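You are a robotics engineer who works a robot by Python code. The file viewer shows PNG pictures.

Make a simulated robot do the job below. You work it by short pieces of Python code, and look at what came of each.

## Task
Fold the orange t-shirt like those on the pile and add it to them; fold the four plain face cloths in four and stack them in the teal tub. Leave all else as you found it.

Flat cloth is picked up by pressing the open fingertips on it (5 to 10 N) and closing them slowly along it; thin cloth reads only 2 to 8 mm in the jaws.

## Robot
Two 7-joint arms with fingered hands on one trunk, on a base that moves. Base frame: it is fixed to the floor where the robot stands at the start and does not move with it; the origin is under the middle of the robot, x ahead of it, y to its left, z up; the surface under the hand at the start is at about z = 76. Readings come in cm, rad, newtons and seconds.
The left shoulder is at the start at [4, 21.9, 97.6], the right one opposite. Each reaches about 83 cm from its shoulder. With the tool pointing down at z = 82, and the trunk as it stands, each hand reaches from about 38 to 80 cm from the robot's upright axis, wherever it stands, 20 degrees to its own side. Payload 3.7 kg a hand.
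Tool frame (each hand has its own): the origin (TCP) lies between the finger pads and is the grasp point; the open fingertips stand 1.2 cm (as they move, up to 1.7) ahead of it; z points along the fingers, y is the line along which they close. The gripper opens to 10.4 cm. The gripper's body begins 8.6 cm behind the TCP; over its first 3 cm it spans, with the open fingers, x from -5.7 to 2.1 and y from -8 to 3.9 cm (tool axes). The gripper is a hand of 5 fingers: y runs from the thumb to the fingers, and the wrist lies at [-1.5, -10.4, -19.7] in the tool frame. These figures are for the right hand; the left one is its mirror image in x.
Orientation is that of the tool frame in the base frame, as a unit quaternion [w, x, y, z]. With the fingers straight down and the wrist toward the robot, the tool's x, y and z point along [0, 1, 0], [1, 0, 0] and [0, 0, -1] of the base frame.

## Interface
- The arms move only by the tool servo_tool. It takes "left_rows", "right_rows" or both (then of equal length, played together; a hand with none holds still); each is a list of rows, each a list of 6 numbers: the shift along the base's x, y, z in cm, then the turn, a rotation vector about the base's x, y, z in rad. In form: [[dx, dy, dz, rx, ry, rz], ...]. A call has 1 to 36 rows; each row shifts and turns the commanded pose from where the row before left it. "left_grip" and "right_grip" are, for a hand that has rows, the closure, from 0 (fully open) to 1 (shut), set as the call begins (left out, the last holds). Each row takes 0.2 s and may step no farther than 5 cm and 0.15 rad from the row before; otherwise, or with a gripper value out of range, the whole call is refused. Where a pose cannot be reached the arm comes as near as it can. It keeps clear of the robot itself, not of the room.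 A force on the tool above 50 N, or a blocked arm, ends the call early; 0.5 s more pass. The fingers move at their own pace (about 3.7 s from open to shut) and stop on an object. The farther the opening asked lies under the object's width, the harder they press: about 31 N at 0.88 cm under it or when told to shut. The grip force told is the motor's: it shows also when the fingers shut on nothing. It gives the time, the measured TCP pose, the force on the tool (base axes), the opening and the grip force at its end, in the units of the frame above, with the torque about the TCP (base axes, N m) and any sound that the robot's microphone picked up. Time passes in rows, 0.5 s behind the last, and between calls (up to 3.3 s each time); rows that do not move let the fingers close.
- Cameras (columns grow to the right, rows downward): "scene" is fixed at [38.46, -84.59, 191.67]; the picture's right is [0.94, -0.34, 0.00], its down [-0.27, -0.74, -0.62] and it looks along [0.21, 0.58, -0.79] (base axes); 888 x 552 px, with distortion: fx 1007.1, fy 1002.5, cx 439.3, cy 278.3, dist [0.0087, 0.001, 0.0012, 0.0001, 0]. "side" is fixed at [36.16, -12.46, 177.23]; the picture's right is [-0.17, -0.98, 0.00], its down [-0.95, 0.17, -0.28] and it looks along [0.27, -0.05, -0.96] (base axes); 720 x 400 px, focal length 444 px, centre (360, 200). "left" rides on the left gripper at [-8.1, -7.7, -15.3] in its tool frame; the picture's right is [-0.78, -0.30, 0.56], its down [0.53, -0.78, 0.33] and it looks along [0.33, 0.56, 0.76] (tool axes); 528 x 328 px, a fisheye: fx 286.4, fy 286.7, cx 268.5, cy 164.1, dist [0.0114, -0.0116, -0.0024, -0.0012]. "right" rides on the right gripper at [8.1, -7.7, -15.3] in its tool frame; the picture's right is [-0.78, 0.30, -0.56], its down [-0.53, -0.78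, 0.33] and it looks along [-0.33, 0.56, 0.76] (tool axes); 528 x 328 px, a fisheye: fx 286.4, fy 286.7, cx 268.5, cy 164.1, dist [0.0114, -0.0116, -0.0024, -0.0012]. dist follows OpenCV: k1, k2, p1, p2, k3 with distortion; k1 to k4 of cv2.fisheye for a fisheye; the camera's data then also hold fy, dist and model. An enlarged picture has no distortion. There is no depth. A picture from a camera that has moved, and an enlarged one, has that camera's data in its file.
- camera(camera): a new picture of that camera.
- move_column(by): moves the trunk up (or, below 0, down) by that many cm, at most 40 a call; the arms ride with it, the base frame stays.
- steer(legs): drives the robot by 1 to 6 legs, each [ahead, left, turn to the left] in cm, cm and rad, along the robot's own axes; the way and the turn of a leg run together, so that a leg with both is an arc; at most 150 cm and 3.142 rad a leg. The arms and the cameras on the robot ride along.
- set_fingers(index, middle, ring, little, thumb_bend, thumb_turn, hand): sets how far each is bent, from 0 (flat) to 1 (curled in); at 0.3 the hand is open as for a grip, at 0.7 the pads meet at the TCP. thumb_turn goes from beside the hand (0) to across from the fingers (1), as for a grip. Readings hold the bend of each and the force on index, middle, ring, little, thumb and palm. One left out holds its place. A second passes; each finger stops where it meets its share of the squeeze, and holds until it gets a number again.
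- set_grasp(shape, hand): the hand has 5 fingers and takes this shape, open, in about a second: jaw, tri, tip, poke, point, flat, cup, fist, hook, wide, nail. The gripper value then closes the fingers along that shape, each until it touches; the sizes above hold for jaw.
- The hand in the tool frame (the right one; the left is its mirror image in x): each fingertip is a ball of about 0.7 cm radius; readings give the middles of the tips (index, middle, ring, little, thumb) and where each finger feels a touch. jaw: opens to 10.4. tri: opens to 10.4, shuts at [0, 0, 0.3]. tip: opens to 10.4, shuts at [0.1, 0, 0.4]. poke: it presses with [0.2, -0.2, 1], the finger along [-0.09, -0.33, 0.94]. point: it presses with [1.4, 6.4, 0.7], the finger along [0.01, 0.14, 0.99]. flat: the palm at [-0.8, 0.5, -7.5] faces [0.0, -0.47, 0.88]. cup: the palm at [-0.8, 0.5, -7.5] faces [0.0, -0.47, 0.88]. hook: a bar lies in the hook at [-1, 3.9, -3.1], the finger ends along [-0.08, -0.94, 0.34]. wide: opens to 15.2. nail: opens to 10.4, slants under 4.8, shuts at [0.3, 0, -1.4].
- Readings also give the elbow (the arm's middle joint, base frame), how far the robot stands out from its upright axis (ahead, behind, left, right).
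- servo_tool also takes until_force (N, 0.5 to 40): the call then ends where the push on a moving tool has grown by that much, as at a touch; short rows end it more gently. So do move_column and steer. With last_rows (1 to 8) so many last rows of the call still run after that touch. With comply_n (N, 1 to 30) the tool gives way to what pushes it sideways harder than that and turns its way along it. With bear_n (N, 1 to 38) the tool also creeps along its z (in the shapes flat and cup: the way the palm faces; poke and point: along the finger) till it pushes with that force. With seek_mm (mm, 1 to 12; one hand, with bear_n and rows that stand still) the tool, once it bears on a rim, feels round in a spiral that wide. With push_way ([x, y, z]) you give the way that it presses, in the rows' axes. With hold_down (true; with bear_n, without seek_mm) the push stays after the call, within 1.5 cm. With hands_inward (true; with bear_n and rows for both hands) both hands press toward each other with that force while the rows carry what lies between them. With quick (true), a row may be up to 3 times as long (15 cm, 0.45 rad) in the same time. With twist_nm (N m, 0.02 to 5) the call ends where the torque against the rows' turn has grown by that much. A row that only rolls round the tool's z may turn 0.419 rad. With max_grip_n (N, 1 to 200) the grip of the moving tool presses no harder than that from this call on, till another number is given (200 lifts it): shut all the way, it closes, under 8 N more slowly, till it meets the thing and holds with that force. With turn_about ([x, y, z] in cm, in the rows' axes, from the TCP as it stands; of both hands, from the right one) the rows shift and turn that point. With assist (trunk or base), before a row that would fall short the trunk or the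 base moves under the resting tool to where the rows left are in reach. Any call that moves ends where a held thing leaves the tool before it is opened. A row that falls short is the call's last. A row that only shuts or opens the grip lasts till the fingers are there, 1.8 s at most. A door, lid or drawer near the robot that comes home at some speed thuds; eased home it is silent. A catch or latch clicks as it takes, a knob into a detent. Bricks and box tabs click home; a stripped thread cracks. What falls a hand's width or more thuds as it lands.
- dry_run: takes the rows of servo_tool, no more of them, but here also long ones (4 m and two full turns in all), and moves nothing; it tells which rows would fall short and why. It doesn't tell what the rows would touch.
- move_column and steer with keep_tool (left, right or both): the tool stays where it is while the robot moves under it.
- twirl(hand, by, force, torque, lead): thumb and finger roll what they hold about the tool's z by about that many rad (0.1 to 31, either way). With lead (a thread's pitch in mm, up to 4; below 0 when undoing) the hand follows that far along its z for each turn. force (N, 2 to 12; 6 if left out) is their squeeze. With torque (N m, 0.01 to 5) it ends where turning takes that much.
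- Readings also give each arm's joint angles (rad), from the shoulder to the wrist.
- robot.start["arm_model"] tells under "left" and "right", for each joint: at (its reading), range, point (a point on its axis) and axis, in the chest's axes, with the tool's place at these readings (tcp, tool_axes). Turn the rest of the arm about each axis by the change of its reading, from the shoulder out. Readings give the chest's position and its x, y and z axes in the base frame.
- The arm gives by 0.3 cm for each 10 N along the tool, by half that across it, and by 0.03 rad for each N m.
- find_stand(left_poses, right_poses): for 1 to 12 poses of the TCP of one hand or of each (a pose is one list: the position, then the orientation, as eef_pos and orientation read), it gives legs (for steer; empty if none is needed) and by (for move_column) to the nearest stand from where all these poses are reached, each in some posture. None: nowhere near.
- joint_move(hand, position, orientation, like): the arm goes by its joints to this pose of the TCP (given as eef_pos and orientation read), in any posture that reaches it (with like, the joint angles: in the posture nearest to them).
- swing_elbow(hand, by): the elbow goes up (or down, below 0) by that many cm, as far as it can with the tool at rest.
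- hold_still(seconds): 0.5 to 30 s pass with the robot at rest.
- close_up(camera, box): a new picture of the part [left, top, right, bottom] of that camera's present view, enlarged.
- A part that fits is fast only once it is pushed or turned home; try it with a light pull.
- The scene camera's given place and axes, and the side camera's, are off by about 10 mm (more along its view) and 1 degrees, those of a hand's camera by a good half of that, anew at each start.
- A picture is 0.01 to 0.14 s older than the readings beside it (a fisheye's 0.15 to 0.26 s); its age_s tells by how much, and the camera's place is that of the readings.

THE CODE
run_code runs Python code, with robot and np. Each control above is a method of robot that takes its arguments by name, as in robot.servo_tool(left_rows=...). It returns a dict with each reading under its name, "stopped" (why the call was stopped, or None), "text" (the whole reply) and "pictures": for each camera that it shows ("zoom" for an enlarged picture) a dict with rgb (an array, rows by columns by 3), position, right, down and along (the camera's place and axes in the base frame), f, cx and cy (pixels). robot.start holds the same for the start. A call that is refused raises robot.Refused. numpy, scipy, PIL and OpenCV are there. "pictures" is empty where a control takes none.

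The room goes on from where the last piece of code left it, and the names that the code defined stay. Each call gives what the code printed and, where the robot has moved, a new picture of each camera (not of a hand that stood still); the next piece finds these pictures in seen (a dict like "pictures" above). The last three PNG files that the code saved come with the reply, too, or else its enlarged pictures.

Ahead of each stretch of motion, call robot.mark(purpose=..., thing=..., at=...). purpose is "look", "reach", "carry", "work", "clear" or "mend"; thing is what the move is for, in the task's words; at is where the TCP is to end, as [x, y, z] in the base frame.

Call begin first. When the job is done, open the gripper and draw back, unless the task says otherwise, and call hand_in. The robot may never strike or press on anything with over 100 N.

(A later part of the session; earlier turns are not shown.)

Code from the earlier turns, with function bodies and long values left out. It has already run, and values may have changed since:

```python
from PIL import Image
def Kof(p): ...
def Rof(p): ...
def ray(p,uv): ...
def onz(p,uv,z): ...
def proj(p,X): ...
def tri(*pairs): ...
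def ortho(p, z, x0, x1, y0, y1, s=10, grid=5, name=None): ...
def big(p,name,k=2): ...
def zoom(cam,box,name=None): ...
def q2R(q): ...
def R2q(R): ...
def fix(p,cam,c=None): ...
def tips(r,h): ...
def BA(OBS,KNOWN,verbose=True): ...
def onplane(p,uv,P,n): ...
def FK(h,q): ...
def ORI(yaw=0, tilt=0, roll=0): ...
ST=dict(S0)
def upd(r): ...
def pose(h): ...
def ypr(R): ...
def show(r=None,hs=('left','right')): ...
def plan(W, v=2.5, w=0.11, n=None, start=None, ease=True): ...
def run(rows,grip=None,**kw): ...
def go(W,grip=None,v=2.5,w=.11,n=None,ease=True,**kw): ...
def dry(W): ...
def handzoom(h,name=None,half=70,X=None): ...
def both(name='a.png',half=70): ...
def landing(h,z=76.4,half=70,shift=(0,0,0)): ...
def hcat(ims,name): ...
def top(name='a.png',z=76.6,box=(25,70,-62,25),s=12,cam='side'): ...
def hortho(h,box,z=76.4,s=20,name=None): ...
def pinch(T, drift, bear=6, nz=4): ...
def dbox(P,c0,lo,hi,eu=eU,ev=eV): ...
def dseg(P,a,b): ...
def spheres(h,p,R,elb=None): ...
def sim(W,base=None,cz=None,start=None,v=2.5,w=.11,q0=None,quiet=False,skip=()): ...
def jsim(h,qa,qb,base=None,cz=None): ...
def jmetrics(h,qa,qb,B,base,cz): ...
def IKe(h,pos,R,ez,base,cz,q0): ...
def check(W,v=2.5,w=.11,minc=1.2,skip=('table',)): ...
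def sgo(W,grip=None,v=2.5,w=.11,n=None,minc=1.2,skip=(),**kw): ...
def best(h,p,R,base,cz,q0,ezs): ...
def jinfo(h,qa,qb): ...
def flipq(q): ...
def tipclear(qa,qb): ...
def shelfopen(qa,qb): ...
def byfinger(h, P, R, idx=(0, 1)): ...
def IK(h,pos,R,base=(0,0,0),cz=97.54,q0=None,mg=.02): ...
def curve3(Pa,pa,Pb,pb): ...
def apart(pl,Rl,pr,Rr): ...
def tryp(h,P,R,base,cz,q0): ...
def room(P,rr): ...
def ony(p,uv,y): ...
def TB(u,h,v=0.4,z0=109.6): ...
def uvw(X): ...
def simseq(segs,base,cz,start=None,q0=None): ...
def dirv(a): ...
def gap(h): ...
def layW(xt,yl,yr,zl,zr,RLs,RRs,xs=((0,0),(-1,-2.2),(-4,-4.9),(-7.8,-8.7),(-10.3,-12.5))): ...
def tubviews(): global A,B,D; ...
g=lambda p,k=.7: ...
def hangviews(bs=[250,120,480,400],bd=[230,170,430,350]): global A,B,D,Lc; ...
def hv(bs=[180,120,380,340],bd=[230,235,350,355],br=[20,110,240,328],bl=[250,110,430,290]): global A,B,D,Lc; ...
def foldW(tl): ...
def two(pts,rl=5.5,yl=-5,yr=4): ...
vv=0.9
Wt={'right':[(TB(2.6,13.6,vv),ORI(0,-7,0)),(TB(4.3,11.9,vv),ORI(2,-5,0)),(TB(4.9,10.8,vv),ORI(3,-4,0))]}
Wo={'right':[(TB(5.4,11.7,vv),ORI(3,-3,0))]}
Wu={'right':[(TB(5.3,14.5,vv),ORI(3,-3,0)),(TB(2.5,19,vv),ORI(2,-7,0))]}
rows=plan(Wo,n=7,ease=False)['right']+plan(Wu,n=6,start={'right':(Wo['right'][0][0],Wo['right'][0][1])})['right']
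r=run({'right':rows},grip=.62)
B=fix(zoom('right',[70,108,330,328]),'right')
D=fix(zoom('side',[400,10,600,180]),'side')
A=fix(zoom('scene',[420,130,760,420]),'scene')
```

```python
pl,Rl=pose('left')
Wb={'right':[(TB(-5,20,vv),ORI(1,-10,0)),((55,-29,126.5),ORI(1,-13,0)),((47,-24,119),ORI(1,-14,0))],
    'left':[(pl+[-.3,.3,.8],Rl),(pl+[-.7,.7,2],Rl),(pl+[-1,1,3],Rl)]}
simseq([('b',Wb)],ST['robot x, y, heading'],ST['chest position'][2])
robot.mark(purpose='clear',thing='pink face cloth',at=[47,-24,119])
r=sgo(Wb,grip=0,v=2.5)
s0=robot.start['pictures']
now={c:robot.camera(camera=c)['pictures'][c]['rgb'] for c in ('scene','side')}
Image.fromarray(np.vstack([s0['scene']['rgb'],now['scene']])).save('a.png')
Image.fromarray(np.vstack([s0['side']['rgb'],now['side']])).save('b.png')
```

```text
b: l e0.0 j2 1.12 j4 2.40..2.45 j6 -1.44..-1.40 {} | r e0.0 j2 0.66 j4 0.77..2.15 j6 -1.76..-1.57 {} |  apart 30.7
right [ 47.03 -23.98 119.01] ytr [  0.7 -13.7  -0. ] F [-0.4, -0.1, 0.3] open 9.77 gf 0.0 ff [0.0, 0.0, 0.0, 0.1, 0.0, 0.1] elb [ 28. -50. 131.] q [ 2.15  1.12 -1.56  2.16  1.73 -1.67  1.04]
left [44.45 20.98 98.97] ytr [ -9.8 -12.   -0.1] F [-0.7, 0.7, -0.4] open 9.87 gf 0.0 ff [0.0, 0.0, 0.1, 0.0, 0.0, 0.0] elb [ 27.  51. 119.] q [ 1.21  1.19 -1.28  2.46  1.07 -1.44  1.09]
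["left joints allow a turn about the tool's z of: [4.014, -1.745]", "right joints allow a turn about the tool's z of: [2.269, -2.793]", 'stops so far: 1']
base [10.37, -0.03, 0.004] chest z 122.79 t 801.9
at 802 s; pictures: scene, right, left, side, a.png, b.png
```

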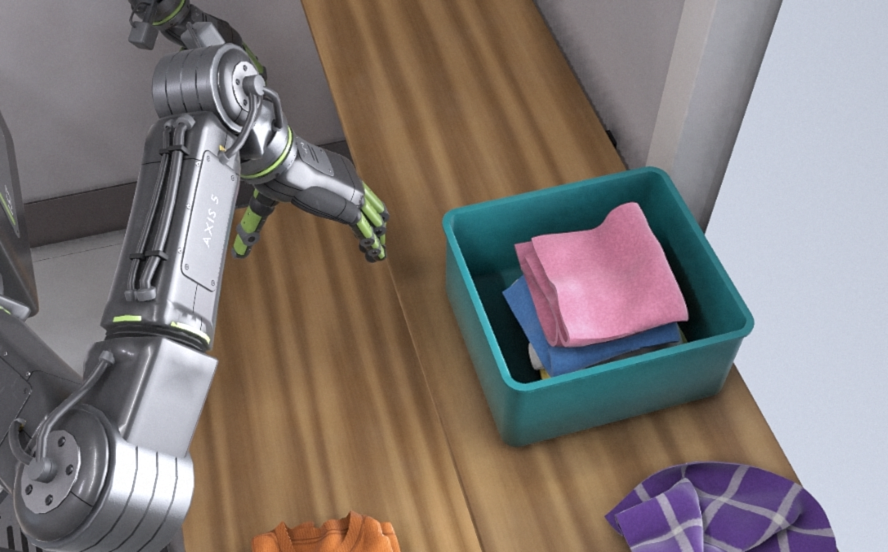

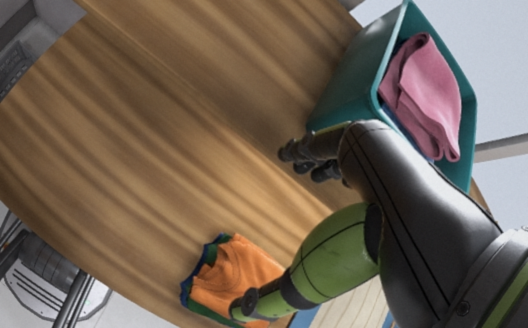

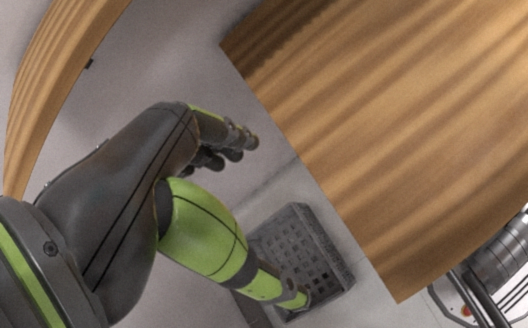

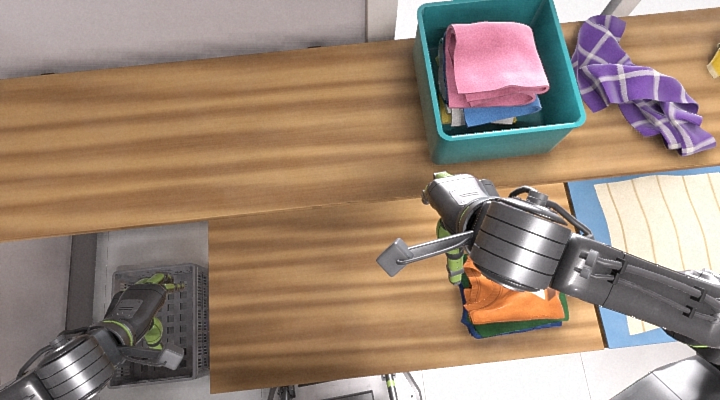

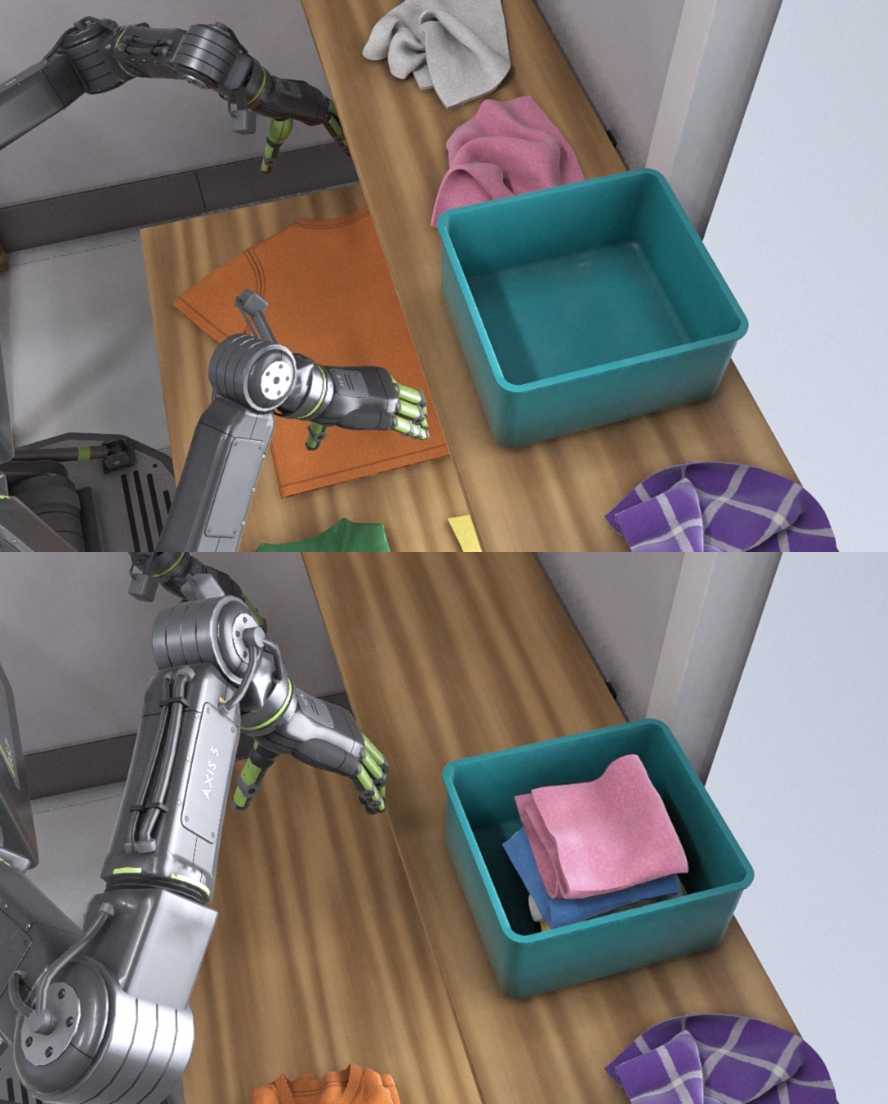

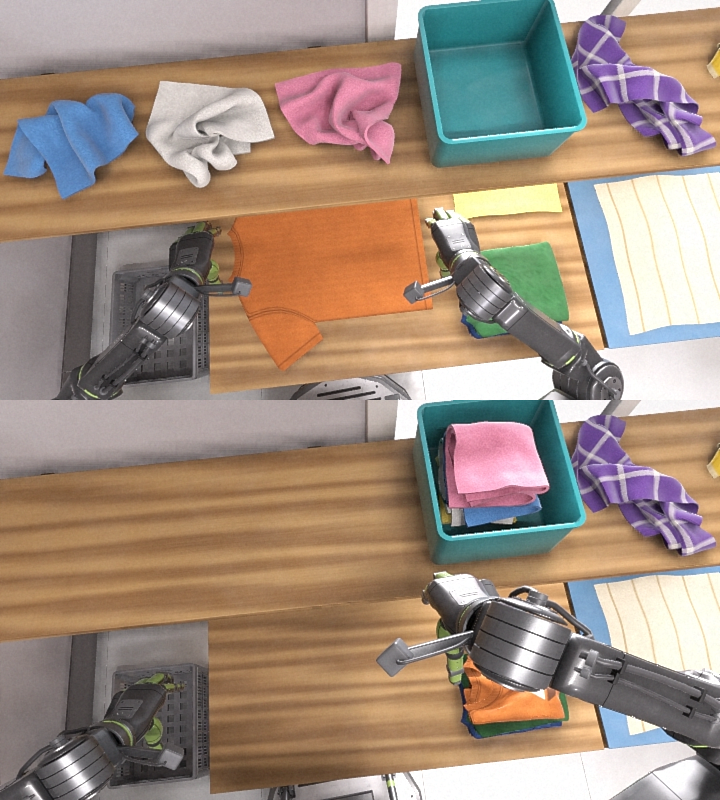

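```python
Wb={'right':[((42,-17,117),ORI(0,-18,0))]}
simseq([('b',Wb)],ST['robot x, y, heading'],ST['chest position'][2])
robot.mark(purpose='clear',thing='teal tub',at=[42,-17,117])
r=sgo(Wb,v=2.5)
Image.fromarray(g(zoom('right',[170,215,320,328]),.8)).save('a.png')
Image.fromarray(zoom('scene',[430,160,770,450])['rgb']).save('b.png')
Image.fromarray(zoom('side',[440,230,590,350])['rgb']).save('c.png')
```

```text
b: r e0.0 j2 0.96 j4 2.18..2.29 j6 -1.66..-1.64 {} |  apart 23.8
right [ 42.03 -17.01 116.95] ytr [  0.2 -18.2   0. ] F [-0.4, 0.0, 0.1] open 9.77 gf 0.0 ff [0.0, 0.0, 0.0, 0.0, 0.1, 0.1] elb [ 31. -47. 134.] q [ 2.15  0.95 -1.56  2.3   1.83 -1.64  1.36]
["right joints allow a turn about the tool's z of: [2.269, -3.84]", 'stops so far: 1']
base [10.37, -0.03, 0.004] chest z 122.95 t 803.9
at 804 s; pictures: scene, right, side, a.png, b.png, c.png
```

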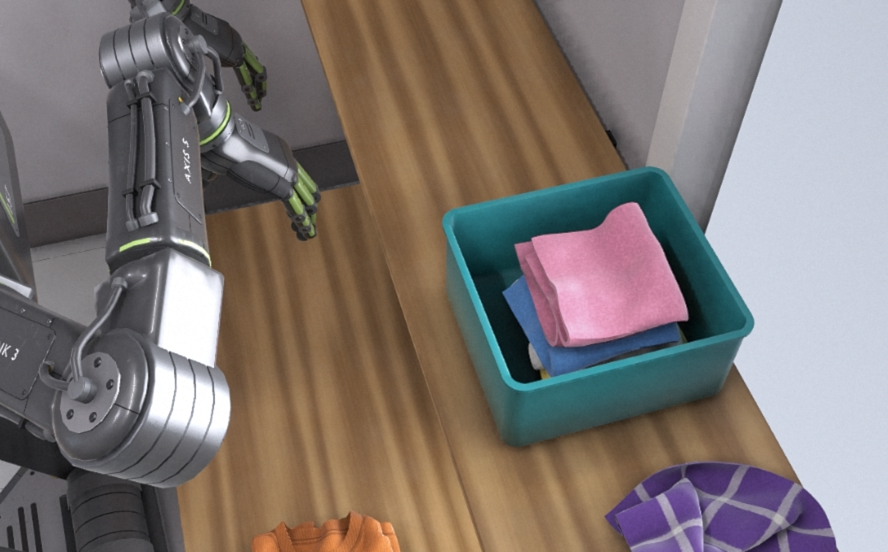

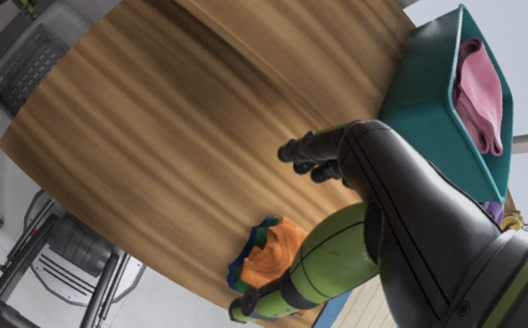

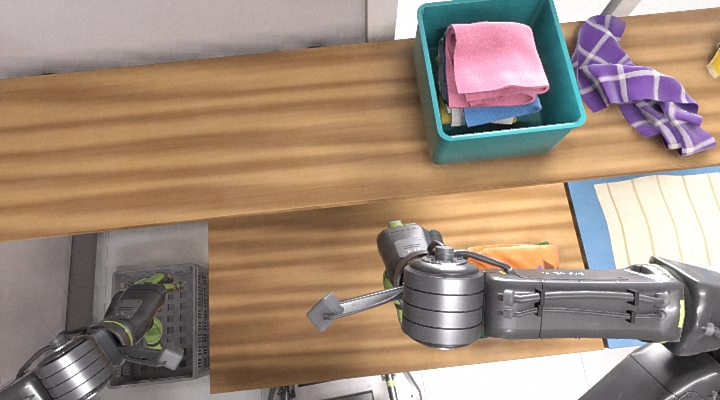

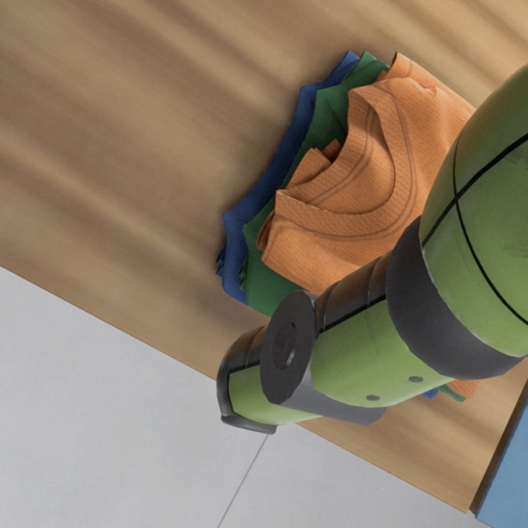

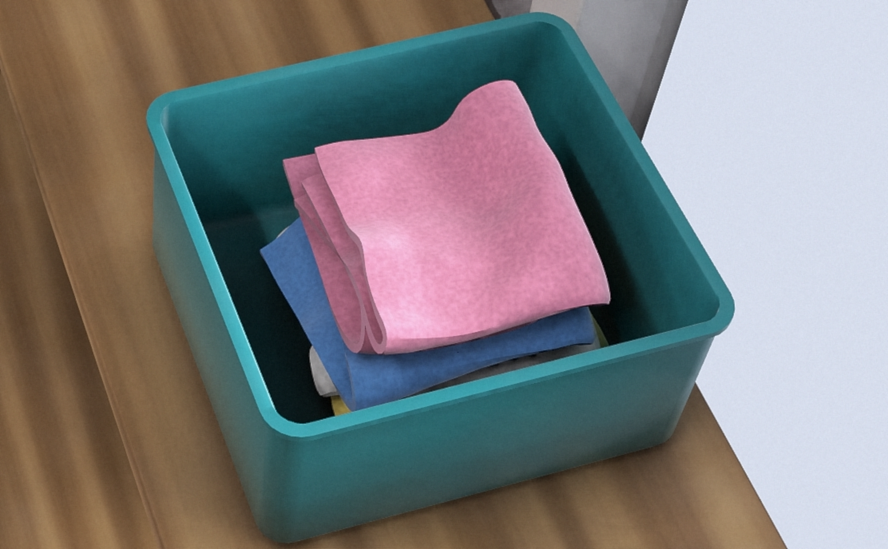

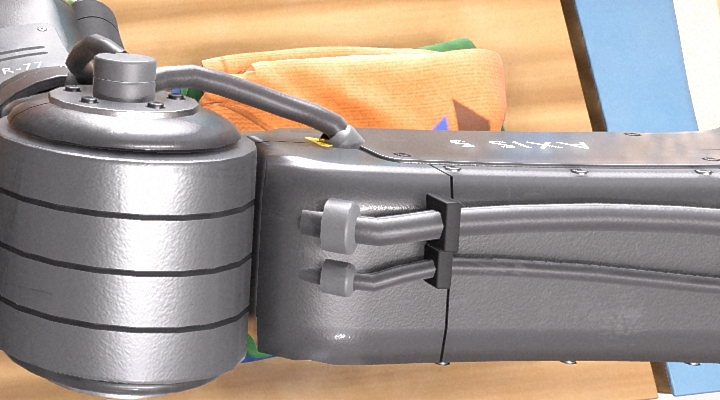

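Request:
hand_in()

```text
Handed in.
```

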